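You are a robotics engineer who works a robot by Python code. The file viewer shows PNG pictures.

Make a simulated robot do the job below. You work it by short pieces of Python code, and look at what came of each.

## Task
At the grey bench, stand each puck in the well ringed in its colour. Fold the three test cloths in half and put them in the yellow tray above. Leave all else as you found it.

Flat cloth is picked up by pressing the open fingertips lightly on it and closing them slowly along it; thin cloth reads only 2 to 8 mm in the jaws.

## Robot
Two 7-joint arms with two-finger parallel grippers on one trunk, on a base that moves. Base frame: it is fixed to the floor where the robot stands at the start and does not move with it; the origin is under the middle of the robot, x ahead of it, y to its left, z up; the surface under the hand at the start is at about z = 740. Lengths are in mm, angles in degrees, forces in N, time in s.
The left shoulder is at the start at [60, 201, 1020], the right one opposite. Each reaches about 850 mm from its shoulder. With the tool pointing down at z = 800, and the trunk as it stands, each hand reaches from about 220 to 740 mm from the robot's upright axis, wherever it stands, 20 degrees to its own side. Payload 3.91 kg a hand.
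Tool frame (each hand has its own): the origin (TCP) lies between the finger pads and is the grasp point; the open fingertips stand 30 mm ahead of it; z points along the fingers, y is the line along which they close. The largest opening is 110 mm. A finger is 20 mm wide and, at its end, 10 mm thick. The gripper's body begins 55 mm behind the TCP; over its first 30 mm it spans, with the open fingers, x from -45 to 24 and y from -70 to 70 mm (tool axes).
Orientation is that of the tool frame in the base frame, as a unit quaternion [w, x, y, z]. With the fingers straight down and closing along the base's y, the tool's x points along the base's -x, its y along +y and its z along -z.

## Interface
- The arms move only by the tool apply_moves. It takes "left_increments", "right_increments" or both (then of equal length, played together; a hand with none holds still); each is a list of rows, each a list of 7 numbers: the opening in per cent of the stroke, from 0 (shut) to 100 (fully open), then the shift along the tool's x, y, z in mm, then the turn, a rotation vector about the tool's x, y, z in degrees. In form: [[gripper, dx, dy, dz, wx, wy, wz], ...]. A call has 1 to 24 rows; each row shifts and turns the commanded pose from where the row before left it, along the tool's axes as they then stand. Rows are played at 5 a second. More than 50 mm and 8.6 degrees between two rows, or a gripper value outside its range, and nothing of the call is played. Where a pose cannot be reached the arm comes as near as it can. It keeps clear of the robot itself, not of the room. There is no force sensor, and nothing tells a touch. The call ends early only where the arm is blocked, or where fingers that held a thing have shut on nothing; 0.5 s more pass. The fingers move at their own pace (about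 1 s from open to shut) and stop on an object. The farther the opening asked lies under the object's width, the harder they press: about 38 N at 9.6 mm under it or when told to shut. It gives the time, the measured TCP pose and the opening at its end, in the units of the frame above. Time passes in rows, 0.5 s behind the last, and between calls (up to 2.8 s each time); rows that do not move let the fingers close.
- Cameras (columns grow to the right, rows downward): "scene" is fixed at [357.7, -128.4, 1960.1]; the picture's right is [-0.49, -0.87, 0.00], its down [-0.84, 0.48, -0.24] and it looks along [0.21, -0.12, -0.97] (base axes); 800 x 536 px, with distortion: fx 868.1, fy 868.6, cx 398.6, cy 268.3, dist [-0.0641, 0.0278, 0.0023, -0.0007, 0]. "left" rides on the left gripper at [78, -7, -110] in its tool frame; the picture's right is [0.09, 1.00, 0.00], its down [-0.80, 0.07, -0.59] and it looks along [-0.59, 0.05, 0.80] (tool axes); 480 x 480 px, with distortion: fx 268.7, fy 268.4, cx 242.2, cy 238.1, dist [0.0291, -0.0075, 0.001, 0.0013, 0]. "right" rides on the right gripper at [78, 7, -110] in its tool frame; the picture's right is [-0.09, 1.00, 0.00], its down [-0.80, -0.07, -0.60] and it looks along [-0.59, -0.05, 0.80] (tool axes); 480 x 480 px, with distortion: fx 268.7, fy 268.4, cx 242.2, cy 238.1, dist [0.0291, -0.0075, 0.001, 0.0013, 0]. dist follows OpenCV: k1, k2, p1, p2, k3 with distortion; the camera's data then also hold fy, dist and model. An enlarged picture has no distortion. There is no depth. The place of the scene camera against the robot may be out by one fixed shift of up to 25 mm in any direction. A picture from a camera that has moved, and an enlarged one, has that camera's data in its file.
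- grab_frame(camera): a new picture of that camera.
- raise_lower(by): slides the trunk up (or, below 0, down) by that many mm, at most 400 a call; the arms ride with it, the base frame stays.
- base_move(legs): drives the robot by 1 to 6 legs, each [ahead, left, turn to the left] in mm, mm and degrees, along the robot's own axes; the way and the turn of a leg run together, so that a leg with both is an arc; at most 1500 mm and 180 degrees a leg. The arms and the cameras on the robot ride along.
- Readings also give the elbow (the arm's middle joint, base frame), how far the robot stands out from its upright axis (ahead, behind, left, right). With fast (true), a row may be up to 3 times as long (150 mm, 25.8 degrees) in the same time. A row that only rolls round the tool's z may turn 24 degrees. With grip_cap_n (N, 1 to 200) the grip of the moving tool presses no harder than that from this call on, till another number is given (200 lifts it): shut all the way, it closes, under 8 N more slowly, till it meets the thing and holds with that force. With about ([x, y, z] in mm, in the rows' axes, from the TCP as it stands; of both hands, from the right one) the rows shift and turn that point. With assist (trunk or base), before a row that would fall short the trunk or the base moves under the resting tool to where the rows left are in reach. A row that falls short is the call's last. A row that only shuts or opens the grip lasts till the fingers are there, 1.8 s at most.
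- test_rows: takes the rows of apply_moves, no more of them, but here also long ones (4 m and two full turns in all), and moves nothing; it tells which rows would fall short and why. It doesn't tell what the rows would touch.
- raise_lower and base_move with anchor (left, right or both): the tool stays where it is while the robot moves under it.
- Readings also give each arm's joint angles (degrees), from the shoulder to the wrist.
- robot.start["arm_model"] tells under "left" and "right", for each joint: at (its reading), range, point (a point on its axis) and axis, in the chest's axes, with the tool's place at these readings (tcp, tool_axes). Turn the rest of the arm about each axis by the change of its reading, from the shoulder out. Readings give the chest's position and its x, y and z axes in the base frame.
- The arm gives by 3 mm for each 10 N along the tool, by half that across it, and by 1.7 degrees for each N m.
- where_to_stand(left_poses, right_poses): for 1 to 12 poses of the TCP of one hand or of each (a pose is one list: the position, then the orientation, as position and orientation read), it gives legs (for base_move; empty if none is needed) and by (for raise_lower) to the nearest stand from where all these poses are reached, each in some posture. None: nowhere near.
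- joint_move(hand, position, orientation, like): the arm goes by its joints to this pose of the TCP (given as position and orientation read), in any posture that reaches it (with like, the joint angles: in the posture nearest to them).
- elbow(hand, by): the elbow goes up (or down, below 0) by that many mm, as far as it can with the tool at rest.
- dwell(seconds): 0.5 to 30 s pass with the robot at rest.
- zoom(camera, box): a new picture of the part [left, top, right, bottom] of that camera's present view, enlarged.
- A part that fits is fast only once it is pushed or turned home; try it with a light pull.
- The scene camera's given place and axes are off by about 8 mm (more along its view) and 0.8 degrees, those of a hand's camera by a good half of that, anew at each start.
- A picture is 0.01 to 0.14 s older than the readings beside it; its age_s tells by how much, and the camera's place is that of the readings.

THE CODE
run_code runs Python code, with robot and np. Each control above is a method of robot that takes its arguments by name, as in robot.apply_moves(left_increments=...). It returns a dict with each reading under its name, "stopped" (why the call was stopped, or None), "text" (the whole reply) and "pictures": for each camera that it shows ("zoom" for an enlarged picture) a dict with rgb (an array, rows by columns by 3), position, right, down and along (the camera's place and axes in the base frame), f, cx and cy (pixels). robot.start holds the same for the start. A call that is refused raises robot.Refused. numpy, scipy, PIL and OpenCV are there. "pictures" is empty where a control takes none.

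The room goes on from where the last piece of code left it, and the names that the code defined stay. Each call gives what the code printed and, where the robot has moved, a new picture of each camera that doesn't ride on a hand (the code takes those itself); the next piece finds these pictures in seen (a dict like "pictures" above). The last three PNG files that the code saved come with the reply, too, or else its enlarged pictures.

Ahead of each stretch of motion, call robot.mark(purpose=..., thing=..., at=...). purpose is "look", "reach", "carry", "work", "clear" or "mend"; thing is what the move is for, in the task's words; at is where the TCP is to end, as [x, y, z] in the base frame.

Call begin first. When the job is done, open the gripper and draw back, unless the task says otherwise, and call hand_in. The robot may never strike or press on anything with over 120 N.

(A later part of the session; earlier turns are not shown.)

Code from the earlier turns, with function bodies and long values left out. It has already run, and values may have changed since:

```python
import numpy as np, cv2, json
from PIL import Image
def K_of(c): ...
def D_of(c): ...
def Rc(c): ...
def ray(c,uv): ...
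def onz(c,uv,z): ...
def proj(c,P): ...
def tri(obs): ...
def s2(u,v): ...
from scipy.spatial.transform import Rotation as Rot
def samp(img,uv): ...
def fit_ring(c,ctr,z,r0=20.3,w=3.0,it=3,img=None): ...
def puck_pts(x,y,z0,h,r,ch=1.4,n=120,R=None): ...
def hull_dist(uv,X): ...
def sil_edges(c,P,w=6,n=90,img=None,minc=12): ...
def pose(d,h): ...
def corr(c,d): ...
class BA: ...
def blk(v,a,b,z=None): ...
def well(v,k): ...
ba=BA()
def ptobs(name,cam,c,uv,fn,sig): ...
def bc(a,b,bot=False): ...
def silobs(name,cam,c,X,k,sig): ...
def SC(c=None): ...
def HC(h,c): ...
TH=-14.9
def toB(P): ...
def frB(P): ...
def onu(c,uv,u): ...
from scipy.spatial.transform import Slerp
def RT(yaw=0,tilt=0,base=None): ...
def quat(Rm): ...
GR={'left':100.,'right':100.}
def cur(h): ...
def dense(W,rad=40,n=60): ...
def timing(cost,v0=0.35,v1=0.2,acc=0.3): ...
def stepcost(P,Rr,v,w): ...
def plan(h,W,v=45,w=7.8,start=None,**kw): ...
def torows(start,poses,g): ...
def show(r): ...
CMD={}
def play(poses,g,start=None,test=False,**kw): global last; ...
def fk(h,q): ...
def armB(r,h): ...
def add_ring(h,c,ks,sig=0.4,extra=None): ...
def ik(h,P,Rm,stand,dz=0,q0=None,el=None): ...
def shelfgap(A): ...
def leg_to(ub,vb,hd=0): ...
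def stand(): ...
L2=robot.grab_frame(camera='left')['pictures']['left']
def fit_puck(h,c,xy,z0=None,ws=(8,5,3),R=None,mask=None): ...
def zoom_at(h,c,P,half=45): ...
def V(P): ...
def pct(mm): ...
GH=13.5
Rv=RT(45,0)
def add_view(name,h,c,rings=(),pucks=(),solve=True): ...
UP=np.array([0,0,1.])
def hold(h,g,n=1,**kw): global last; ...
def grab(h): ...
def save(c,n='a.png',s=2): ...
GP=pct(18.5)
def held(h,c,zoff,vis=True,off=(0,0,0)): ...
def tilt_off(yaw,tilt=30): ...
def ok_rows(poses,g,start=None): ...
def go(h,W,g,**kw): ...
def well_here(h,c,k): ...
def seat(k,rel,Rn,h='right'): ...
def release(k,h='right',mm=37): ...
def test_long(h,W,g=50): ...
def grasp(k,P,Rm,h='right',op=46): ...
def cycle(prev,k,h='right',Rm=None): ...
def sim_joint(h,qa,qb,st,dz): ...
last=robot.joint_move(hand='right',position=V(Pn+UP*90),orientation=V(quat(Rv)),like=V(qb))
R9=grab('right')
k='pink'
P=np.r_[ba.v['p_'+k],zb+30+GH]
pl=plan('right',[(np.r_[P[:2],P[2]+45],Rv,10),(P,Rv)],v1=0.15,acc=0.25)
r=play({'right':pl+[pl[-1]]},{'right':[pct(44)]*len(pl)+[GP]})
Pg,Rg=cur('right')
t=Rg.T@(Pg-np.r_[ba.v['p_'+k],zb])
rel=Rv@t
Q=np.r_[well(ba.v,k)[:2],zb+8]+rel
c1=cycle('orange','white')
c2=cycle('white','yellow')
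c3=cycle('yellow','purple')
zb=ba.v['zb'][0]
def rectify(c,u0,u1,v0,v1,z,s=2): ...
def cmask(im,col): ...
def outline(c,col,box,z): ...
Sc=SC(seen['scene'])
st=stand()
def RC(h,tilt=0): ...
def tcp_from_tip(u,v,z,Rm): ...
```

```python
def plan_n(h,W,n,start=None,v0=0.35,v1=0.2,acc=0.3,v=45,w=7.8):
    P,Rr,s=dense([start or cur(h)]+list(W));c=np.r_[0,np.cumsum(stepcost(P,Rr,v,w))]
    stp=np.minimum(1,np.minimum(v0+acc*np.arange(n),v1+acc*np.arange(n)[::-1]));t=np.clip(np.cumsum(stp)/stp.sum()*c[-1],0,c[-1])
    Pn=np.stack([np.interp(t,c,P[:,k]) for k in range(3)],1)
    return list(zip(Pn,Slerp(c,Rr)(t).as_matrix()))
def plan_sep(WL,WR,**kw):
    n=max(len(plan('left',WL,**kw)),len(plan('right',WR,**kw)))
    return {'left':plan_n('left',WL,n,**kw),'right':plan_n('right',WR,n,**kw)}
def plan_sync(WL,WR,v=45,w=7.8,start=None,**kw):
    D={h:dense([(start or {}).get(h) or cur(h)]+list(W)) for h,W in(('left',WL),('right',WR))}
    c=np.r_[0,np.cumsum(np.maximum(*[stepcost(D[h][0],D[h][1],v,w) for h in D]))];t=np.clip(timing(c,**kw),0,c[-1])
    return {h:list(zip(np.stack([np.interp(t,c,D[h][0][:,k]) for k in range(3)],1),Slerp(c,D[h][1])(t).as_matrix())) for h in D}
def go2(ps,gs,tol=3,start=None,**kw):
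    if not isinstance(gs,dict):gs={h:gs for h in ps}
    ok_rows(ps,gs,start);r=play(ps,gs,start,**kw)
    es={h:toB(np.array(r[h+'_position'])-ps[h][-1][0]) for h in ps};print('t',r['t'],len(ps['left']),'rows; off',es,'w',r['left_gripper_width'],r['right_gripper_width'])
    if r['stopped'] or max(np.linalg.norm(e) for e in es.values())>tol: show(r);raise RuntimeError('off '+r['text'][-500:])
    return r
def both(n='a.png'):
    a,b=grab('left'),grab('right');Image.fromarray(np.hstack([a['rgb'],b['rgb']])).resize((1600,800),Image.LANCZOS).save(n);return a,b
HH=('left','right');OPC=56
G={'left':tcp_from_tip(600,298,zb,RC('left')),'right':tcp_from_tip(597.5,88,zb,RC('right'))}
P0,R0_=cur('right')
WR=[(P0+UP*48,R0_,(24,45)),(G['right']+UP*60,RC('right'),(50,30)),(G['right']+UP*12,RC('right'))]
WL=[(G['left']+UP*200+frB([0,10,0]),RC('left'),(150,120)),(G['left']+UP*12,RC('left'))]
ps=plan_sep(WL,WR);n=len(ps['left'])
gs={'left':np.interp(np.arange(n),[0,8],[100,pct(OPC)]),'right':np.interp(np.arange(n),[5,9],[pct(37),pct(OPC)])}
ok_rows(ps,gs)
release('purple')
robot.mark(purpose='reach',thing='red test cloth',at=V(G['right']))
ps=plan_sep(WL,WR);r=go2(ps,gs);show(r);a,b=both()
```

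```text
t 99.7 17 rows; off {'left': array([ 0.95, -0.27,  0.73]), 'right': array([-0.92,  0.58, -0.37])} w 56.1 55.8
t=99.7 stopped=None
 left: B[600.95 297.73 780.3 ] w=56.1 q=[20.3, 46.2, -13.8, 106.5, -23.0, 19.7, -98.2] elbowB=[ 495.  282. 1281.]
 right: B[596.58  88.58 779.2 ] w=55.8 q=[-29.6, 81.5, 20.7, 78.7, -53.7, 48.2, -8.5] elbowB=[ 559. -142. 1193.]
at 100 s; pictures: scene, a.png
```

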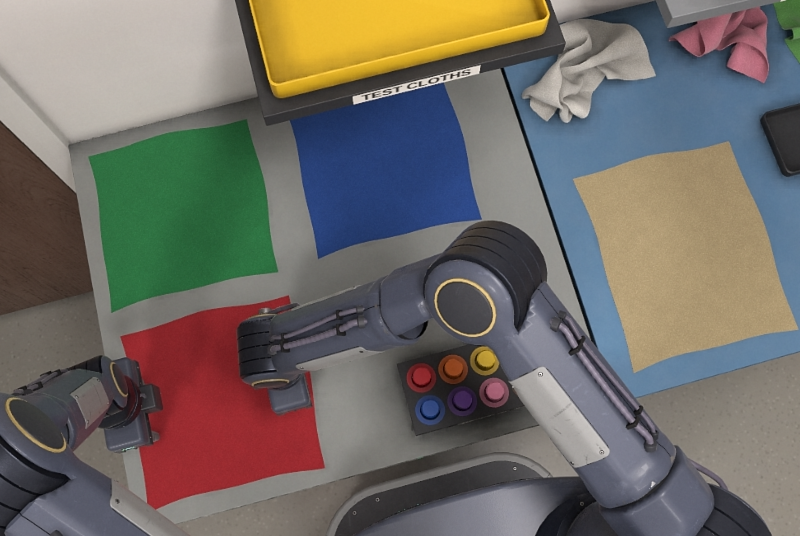

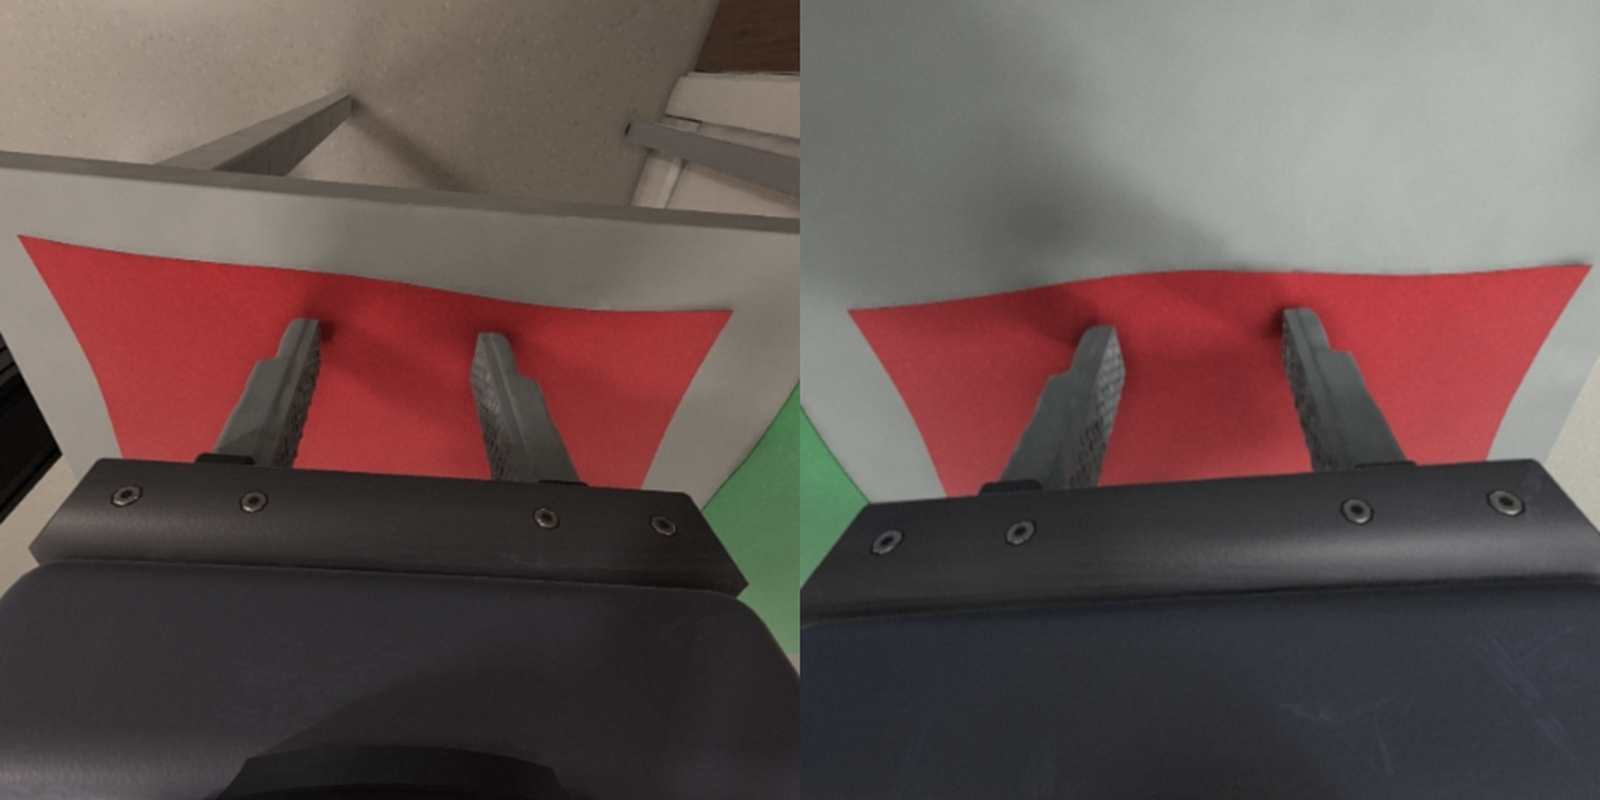

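```python
def f16(u,v): return ((u+.5)*0.6-.5,(v+.5)*0.6-.5)
print('L corners',toB(onz(HC('left',a),[f16(18,236),f16(733,311)],zb+1.5)),'R corners',toB(onz(HC('right',b),[f16(49,311),f16(792,265)],zb+1.5)))
c=HC('left',a);print('leg foot',toB(onz(c,[f16(350,95),f16(353,112)],0)))
for uv in((160,163),(215,171),(285,177)):
    d=toB(ray(c,f16(*uv)))[0];p=toB(c['position']);print('leg edge at v=330/300',[(p+d*(vv-p[1])/d[1]).round() for vv in(330,300)])
robot.mark(purpose='work',thing='red test cloth',at=V(G['right']))
ps=plan_sync([(G['left']-UP*0.7,RC('left'))],[(G['right']-UP*0.7,RC('right'))],v=7)
r=go2(ps,pct(OPC),tol=5);show(r);a,b=both()
```

```text
L corners [[470.2  324.03 739.07]
 [724.45 317.87 739.07]] R corners [[719.56  69.63 739.07]
 [466.61  76.73 739.07]]
leg foot [[508.33 333.02   0.  ]
 [513.59 310.01   0.  ]]
leg edge at v=330/300 [array([473., 330., 634.]), array([402., 300., 484.])]
leg edge at v=330/300 [array([503., 330., 640.]), array([449., 300., 493.])]
leg edge at v=330/300 [array([538., 330., 638.]), array([504., 300., 490.])]
t 100.9 5 rows; off {'left': array([-0.55, -0.46,  4.23]), 'right': array([-0.58,  0.46,  3.83])} w 56.1 55.8
t=100.9 stopped=None
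 left: B[599.45 297.54 771.1 ] w=56.1 q=[20.7, 47.9, -13.9, 106.0, -23.3, 18.3, -98.0] elbowB=[ 501.  283. 1273.]
 right: B[596.92  88.46 770.7 ] w=55.8 q=[-29.4, 82.9, 20.3, 77.7, -53.8, 47.8, -8.9] elbowB=[ 561. -140. 1186.]
at 101 s; pictures: scene, a.png
```

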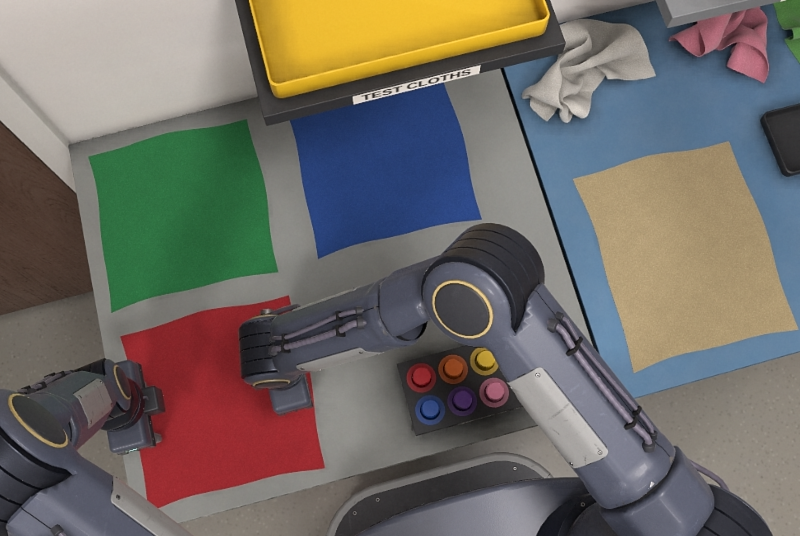

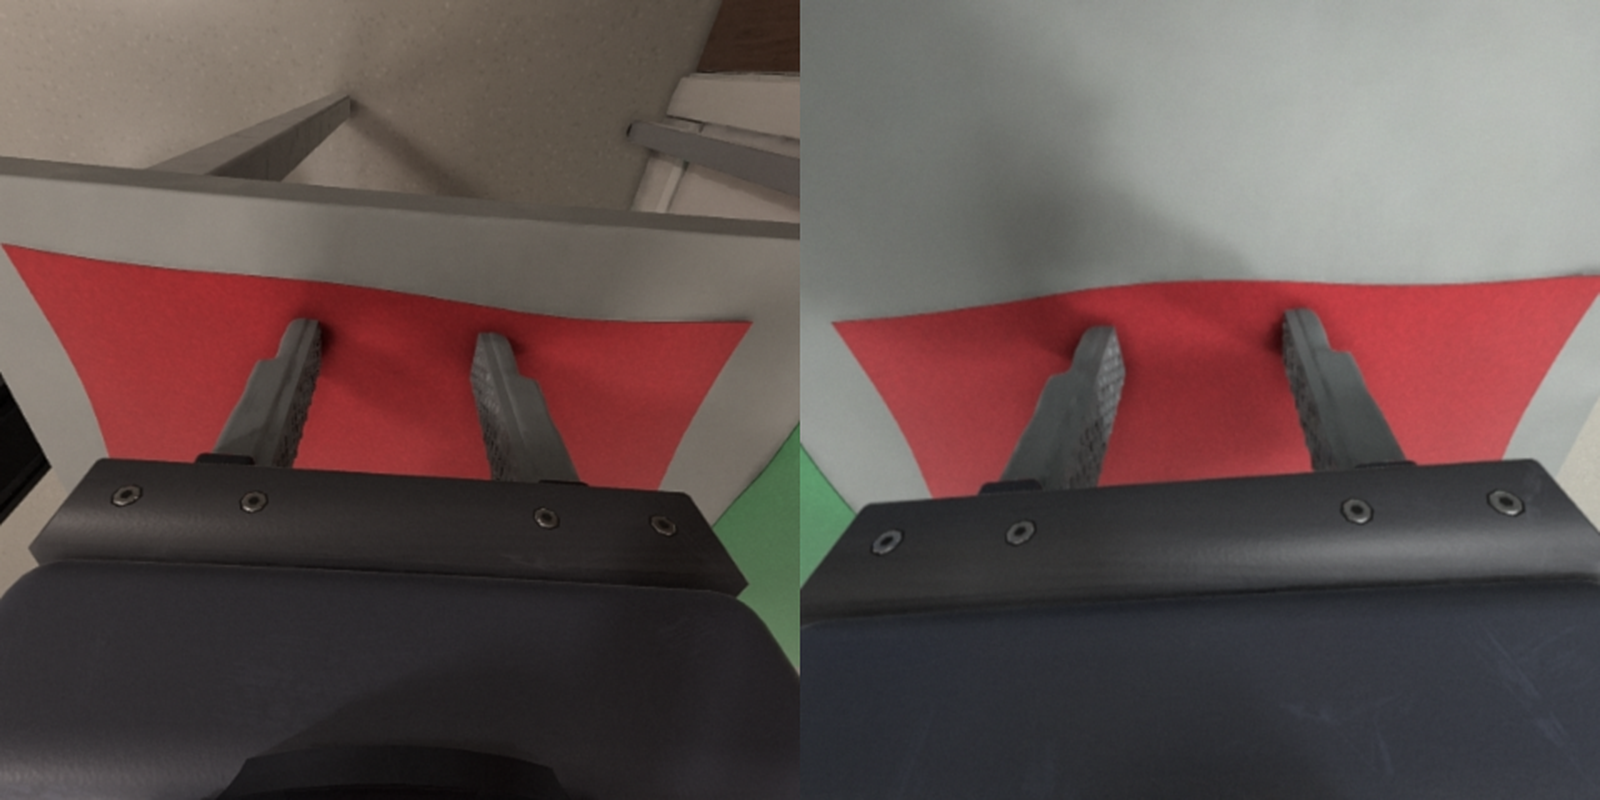

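```python
def close2(ws):
    global last
    rows=[[float(pct(w)),0,0,0,0,0,0] for w in ws]
    last=robot.apply_moves(left_increments=rows,right_increments=rows);GR['left']=GR['right']=rows[-1][0];return last
r=close2([49,42,35,28,21,14,7,0]);show(r);a,b=both()
```

```text
t=109.1 stopped=None
 left: B[600.22 297.75 771.  ] w=2.0 q=[20.2, 47.8, -14.4, 106.2, -23.4, 17.9, -97.6] elbowB=[ 502.  281. 1273.]
 right: B[597.96  88.84 771.  ] w=8.8 q=[-29.4, 82.7, 20.3, 77.9, -54.0, 47.4, -8.9] elbowB=[ 561. -140. 1187.]
at 109 s; pictures: scene, a.png
```

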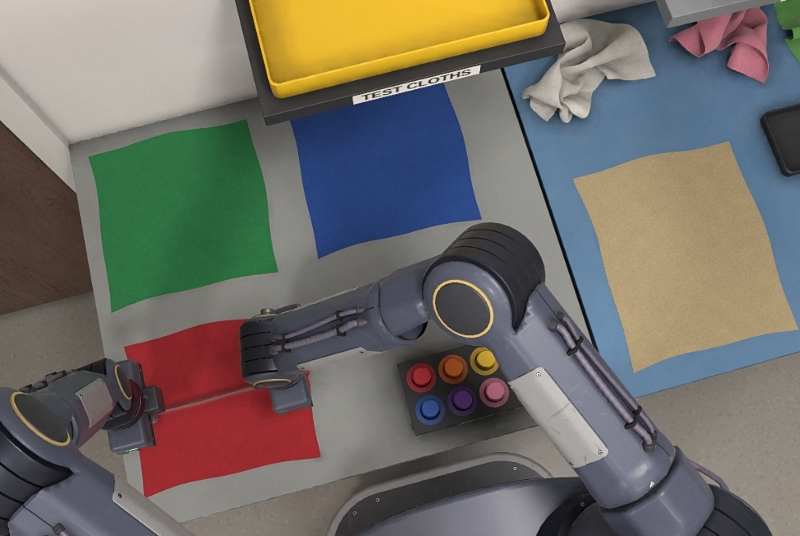

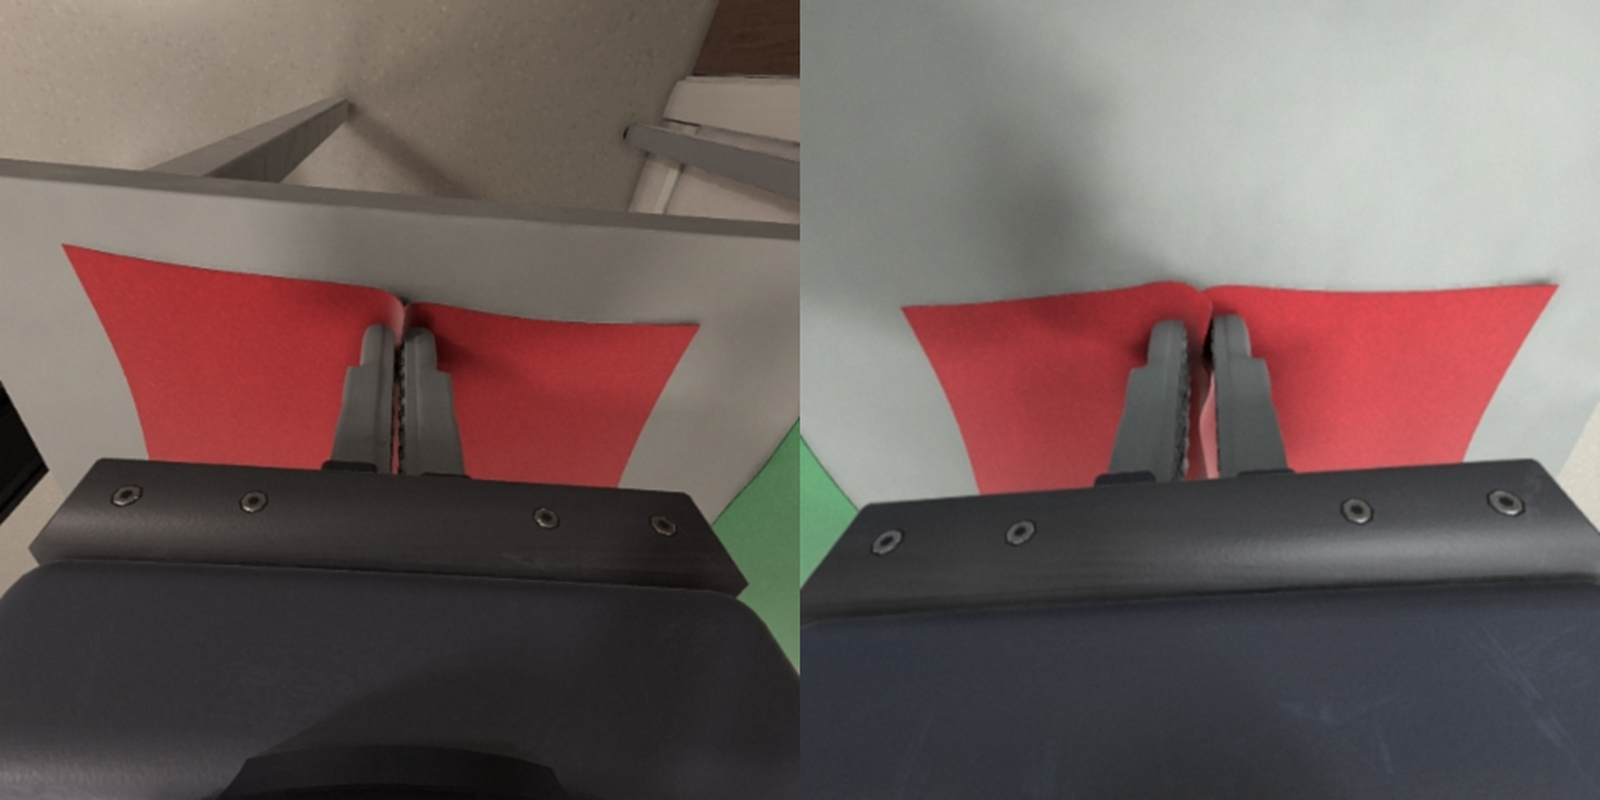

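```python
za=robot.zoom(camera='left',box=[180,150,300,270])['pictures']['zoom'];zb_=robot.zoom(camera='right',box=[180,150,300,270])['pictures']['zoom']
Image.fromarray(np.hstack([za['rgb'],zb_['rgb']])).resize((1440,720),Image.LANCZOS).save('a.png')
zs=robot.zoom(camera='scene',box=[90,310,360,510])['pictures']['zoom'];save(zs,'b.png',1)
print('L corners',toB(onz(HC('left',a),[f16(62,244),f16(700,325)],zb+2)),'R corners',toB(onz(HC('right',b),[f16(101,307),f16(759,284)],zb+2)))
```

```text
L corners [[490.91 326.8  739.57]
 [707.85 315.57 739.57]] R corners [[695.61  66.8  739.57]
 [483.16  78.37 739.57]]
at 109 s; pictures: a.png, b.png
```

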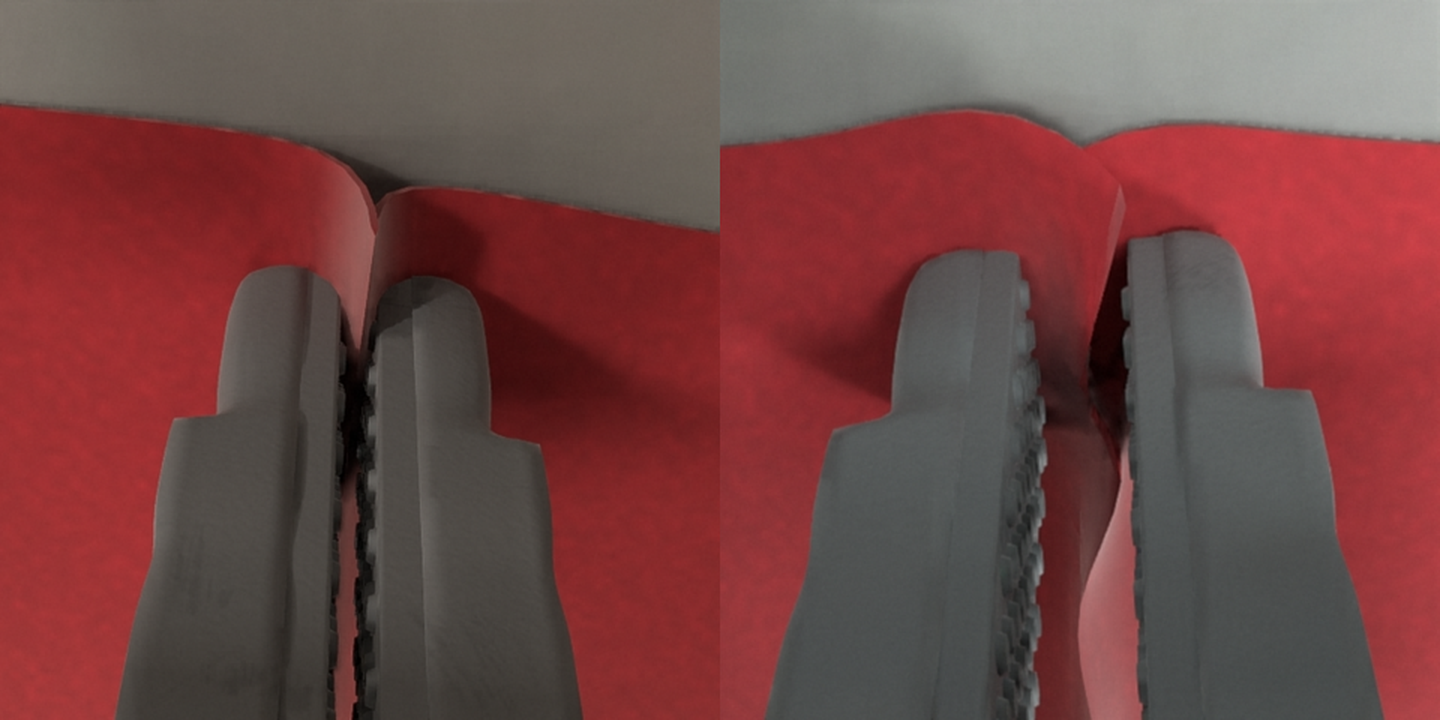

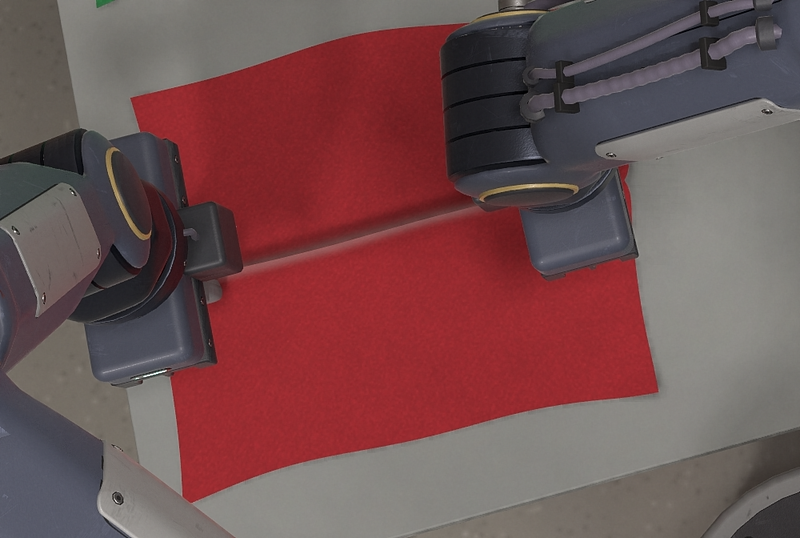

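```python
robot.mark(purpose='work',thing='red test cloth',at=V(G['right']+UP*150))
S_={h:CMD[h] for h in HH}
ps=plan_sync(*[[(CMD[h][0]+UP*150,RC(h))] for h in HH],v=26,start=S_,v0=0.25,acc=0.25)
r=go2(ps,0,tol=6,start=S_);show(r);a,b=both()
```

```text
t 112.0 9 rows; off {'left': array([-1.01, -0.68, -0.07]), 'right': array([ 0.65, -0.66,  0.33])} w 2.0 2.0
t=112.0 stopped=None
 left: B[598.99 297.32 916.8 ] w=2.0 q=[13.8, 24.9, -13.3, 109.9, -20.6, 38.5, -100.5] elbowB=[ 405.  259. 1367.]
 right: B[598.15  87.34 917.2 ] w=2.0 q=[-29.3, 66.5, 28.8, 81.4, -46.8, 62.0, -12.2] elbowB=[ 539. -185. 1269.]
at 112 s; pictures: scene, a.png
```

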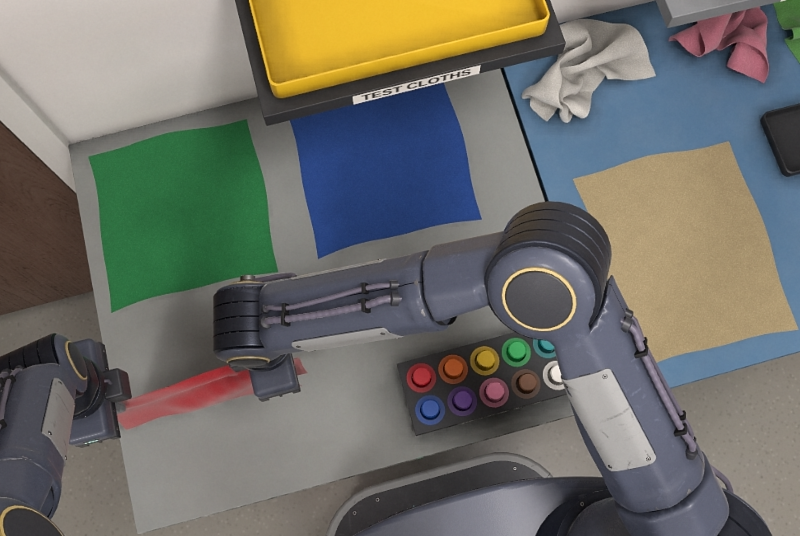

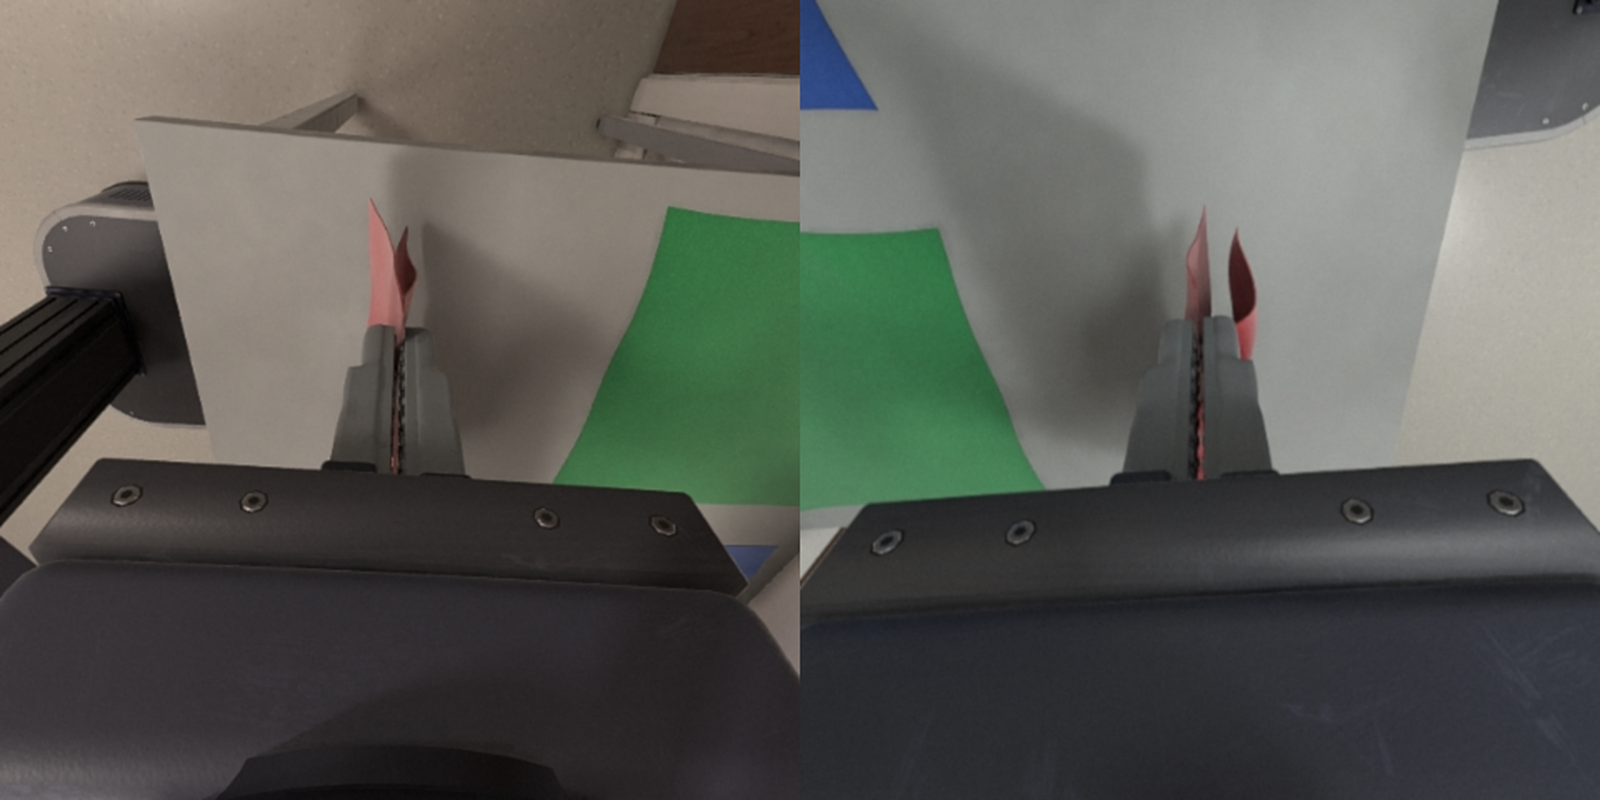

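```python
za=robot.zoom(camera='left',box=[170,100,310,240])['pictures']['zoom'];zb_=robot.zoom(camera='right',box=[170,100,310,240])['pictures']['zoom']
Image.fromarray(np.hstack([za['rgb'],zb_['rgb']])).resize((1440,720),Image.LANCZOS).save('b.png')
VT={'left':-43.5,'right':-253.5}
def WP(h,u,z,ti,dv=0,rad=40):
    Rm=RC(h,ti);return (tcp_from_tip(u,VT[h]+dv,z,Rm),Rm,rad)
robot.mark(purpose='carry',thing='red test cloth',at=V(WP('right',908,1092,30)[0]))
ps=plan_sync(*[[WP(h,700,1245,35,20,(260,110)),WP(h,985,1232,52)] for h in HH],v=38,v0=0.25,v1=0.15,acc=0.2)
print([toB(p[0]+30*p[1][:,2]).round().tolist() for p in ps['right']])
r=go2(ps,0,tol=4);show(r);a,b=both()
```

```text
[[600.0, 81.0, 894.0], [604.0, 70.0, 906.0], [609.0, 54.0, 924.0], [616.0, 32.0, 948.0], [624.0, 7.0, 975.0], [632.0, -18.0, 1003.0], [640.0, -43.0, 1031.0], [648.0, -68.0, 1059.0], [657.0, -93.0, 1087.0], [667.0, -118.0, 1114.0], [680.0, -142.0, 1141.0], [695.0, -167.0, 1168.0], [713.0, -190.0, 1193.0], [736.0, -212.0, 1215.0], [766.0, -230.0, 1232.0], [803.0, -240.0, 1240.0], [841.0, -243.0, 1238.0], [879.0, -246.0, 1237.0], [916.0, -249.0, 1235.0], [945.0, -251.0, 1234.0], [966.0, -252.0, 1233.0], [979.0, -253.0, 1232.0], [985.0, -254.0, 1232.0]]
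t 118.7 23 rows; off {'left': array([-0.57,  0.4 ,  1.13]), 'right': array([-2.41, -2.02, -0.27])} w 2.0 2.0
t=118.7 stopped=None
 left: B[ 960.79  -43.1  1251.6 ] w=2.0 q=[-24.2, 54.4, 5.6, 32.3, -45.9, 55.1, -60.6] elbowB=[ 518.   84. 1314.]
 right: B[ 958.94 -255.52 1250.2 ] w=2.0 q=[-2.3, 44.0, 27.0, 45.5, -56.6, 51.7, -65.7] elbowB=[ 504. -355. 1322.]
at 119 s; pictures: scene, b.png, a.png
```

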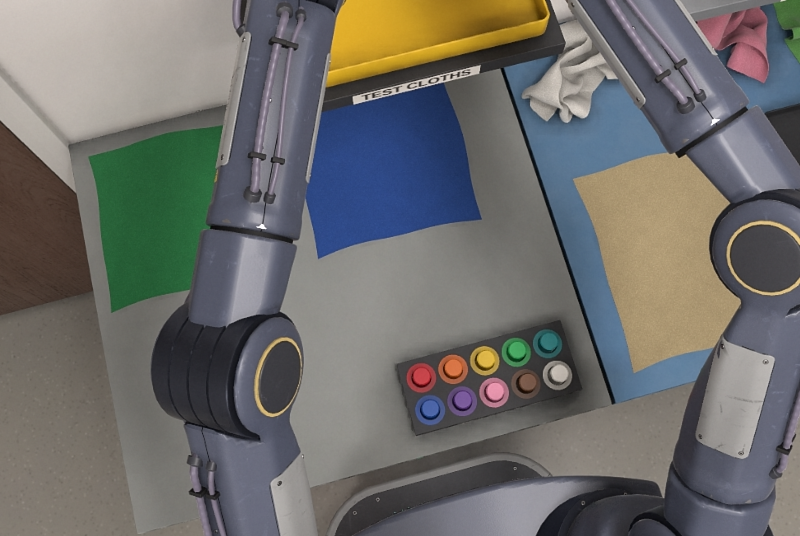

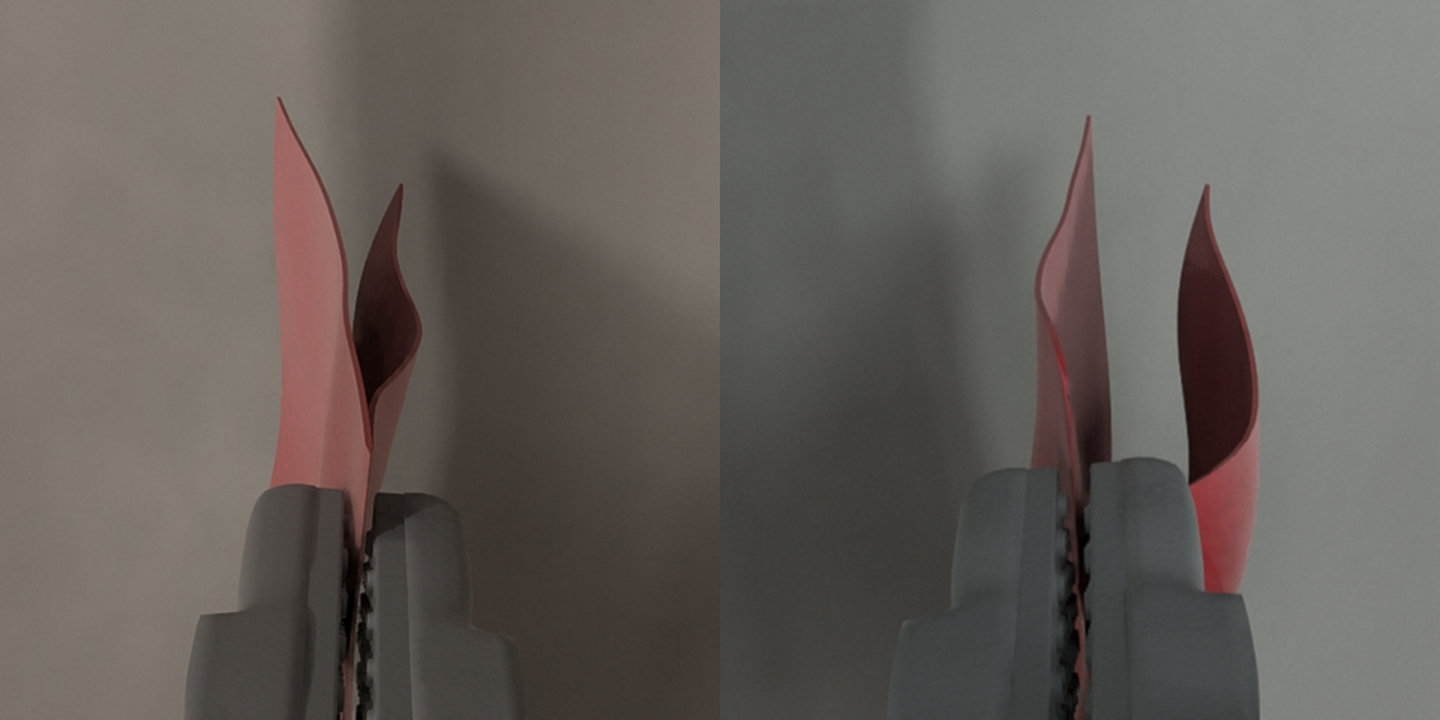

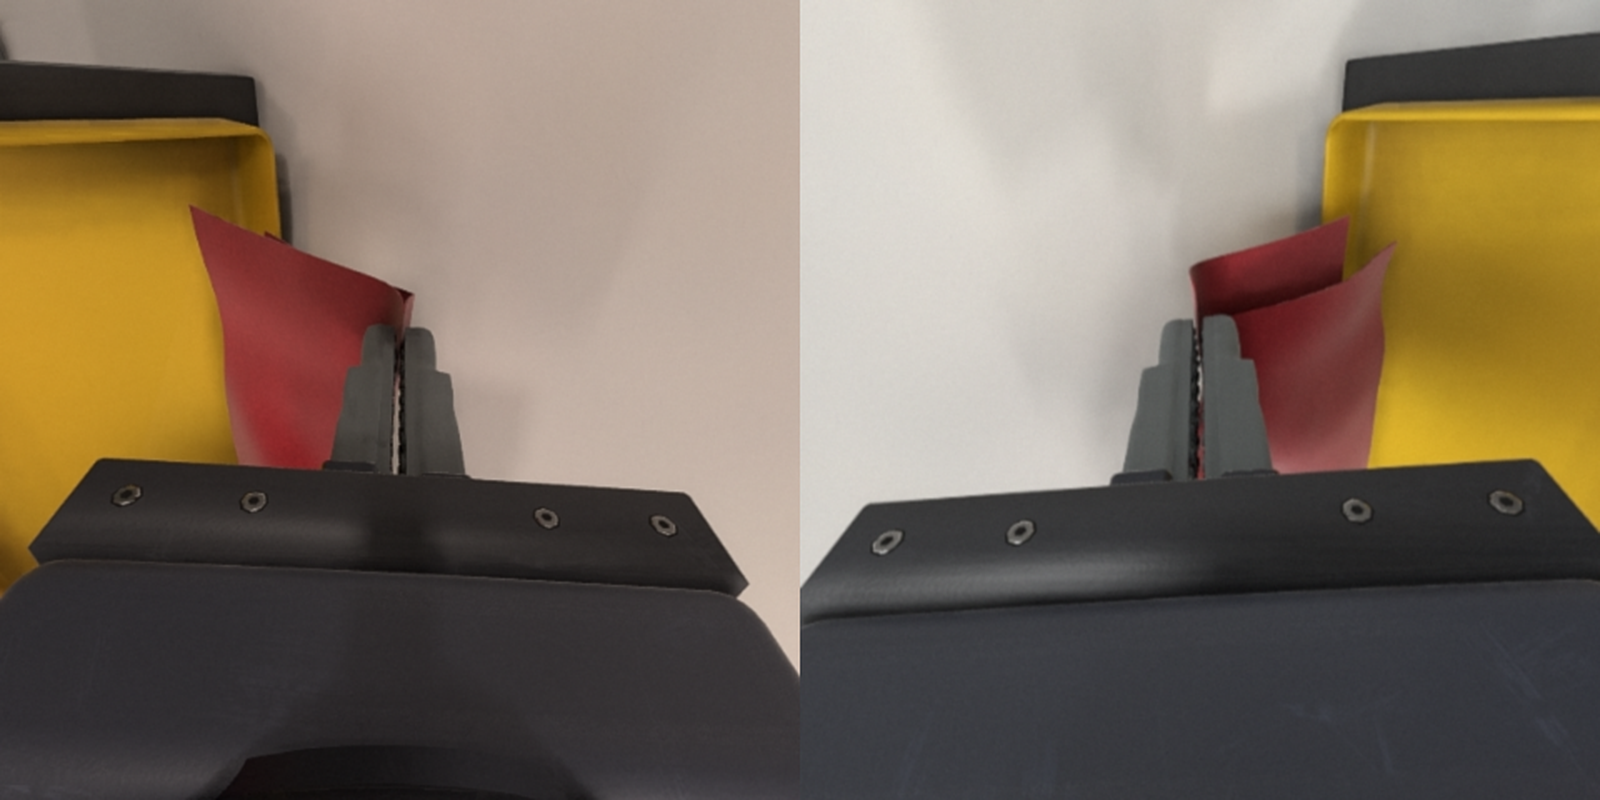

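```python
def onv(c,uv,v):
    d=toB(ray(c,uv));p=toB(c['position']);return p+d*((v-p[1])/d[:,1])[:,None]
def tipB(h):
    P,Rm=cur(h);return toB(P+30*Rm[:,2])
def atdist(c,uv,P,L):
    d=toB(ray(c,uv))[0];p=toB(c['position']);b_=d@(p-P);t=-b_+np.sqrt(b_*b_-((p-P)@(p-P)-L*L));return (p+t*d).round(1)
ca,cb=HC('left',a),HC('right',b);print('tips',tipB('left'),tipB('right'))
print('L near',atdist(ca,f16(191,206),tipB('left'),113),'far',atdist(ca,f16(266,232),tipB('left'),110))
print('R near',atdist(cb,f16(595,243),tipB('right'),116),'far',atdist(cb,f16(549,216),tipB('right'),102))
print('shelf corners',toB(onz(ca,f16(254,77),1076.5)),toB(onz(cb,f16(546,60),1076.5)))
print('rim L',toB(onz(ca,[f16(276,170),f16(280,225),f16(100,137)],1111)),'floor',toB(onz(ca,[f16(241,190)],1080)))
print('rim R',toB(onz(cb,[f16(526,150),f16(522,215),f16(700,118)],1111)),'floor',toB(onz(cb,[f16(570,170)],1080)))
za=robot.zoom(camera='left',box=[90,50,270,230])['pictures']['zoom'];zb_=robot.zoom(camera='right',box=[210,50,390,230])['pictures']['zoom']
Image.fromarray(np.hstack([za['rgb'],zb_['rgb']])).resize((1440,720),Image.LANCZOS).save('b.png')
```

```text
tips [ 984.39  -43.21 1233.08] [ 982.55 -255.57 1231.68]
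L near [ 974.1  -15.4 1124. ] far [1009.1  -31.8 1126.5]
R near [ 984.3 -258.8 1115.7] far [ 998.6 -272.8 1132.4]
shelf corners [[1048.46   27.97 1076.5 ]] [[1050.05 -327.03 1076.5 ]]
rim L [[1030.56   -8.36 1111.  ]
 [1030.25  -35.66 1111.  ]
 [ 951.3     9.01 1111.  ]] floor [[1029.56  -23.97 1080.  ]]
rim R [[1030.99 -293.74 1111.  ]
 [1030.84 -263.49 1111.  ]
 [ 955.18 -307.03 1111.  ]] floor [[1026.17 -279.48 1080.  ]]
at 119 s; pictures: b.png
```

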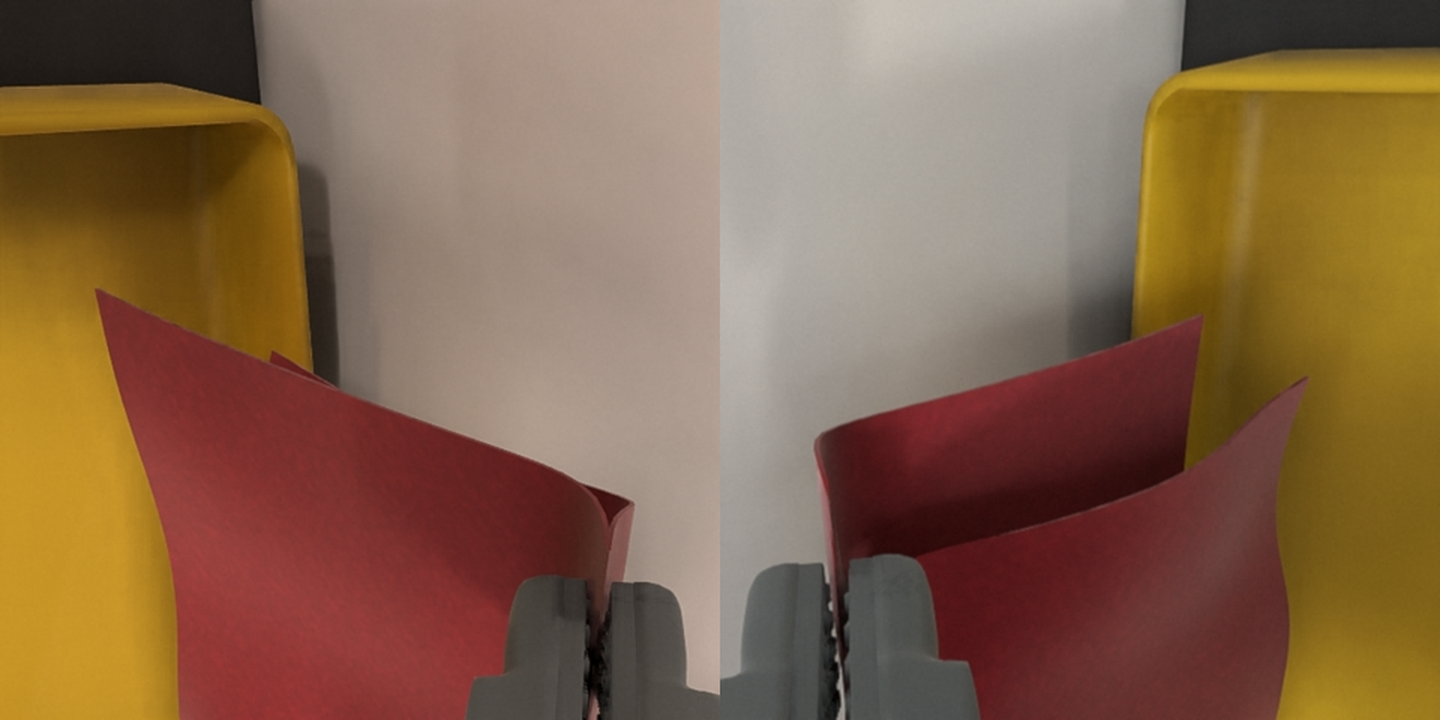

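```python
ps=plan_sync(*[[WP(h,1001,1198,50,0,14),WP(h,968,1185,43,0,15),WP(h,942,1163,36)] for h in HH],v=14,w=4)
r=go2(ps,0,tol=4);print(tipB('left'),tipB('right'));a,b=both()
```

```text
t 121.3 10 rows; off {'left': array([0.35, 0.63, 0.03]), 'right': array([0.59, 0.12, 0.23])} w 2.0 2.0
[ 942.42  -42.65 1163.09] [ 942.72 -253.4  1163.33]
at 121 s; pictures: scene, a.png
```

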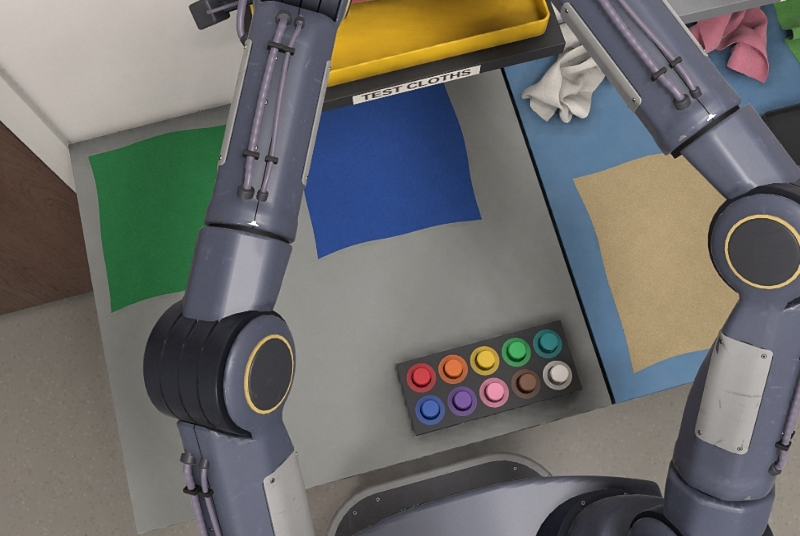

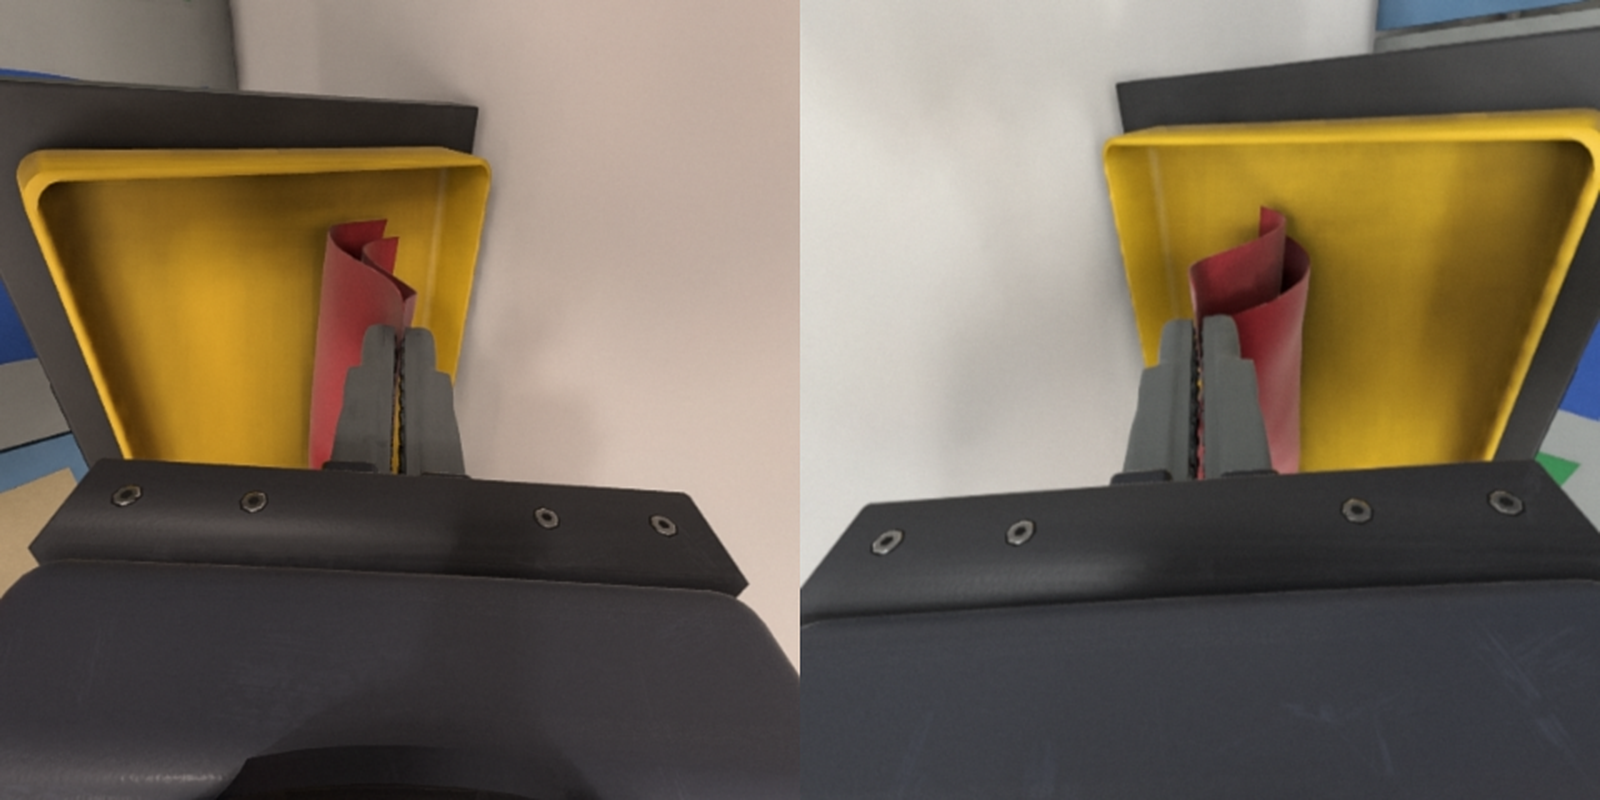

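```python
ca,cb=HC('left',a),HC('right',b)
print('L corners',toB(onz(ca,[f16(386,219),f16(398,237)],1083)),'R',toB(onz(cb,[f16(461,207)],1084)))
print('front rim',toB(onz(ca,[f16(68,300),f16(120,440)],1111)),toB(onz(cb,[f16(752,290),f16(698,440)],1111)))
ps=plan_sync(*[[WP(h,906,1127,27,0,25),WP(h,888,1095,21)] for h in HH],v=16,w=4)
r=go2(ps,0,tol=4);print(tipB('left'),tipB('right'));a,b=both()
```

```text
L corners [[ 989.7   -20.87 1083.  ]
 [ 998.12  -30.71 1083.  ]] R [[ 964.6  -277.22 1084.  ]]
front rim [[ 850.54  -26.71 1111.  ]
 [ 850.    -84.96 1111.  ]] [[ 852.32 -267.97 1111.  ]
 [ 850.96 -209.71 1111.  ]]
t 123.5 8 rows; off {'left': array([-0.38, -0.4 , -0.71]), 'right': array([ 0.22, -0.31,  0.39])} w 2.0 2.0
[ 887.61  -43.99 1094.29] [ 888.14 -253.7  1095.36]
at 124 s; pictures: scene, a.png
```

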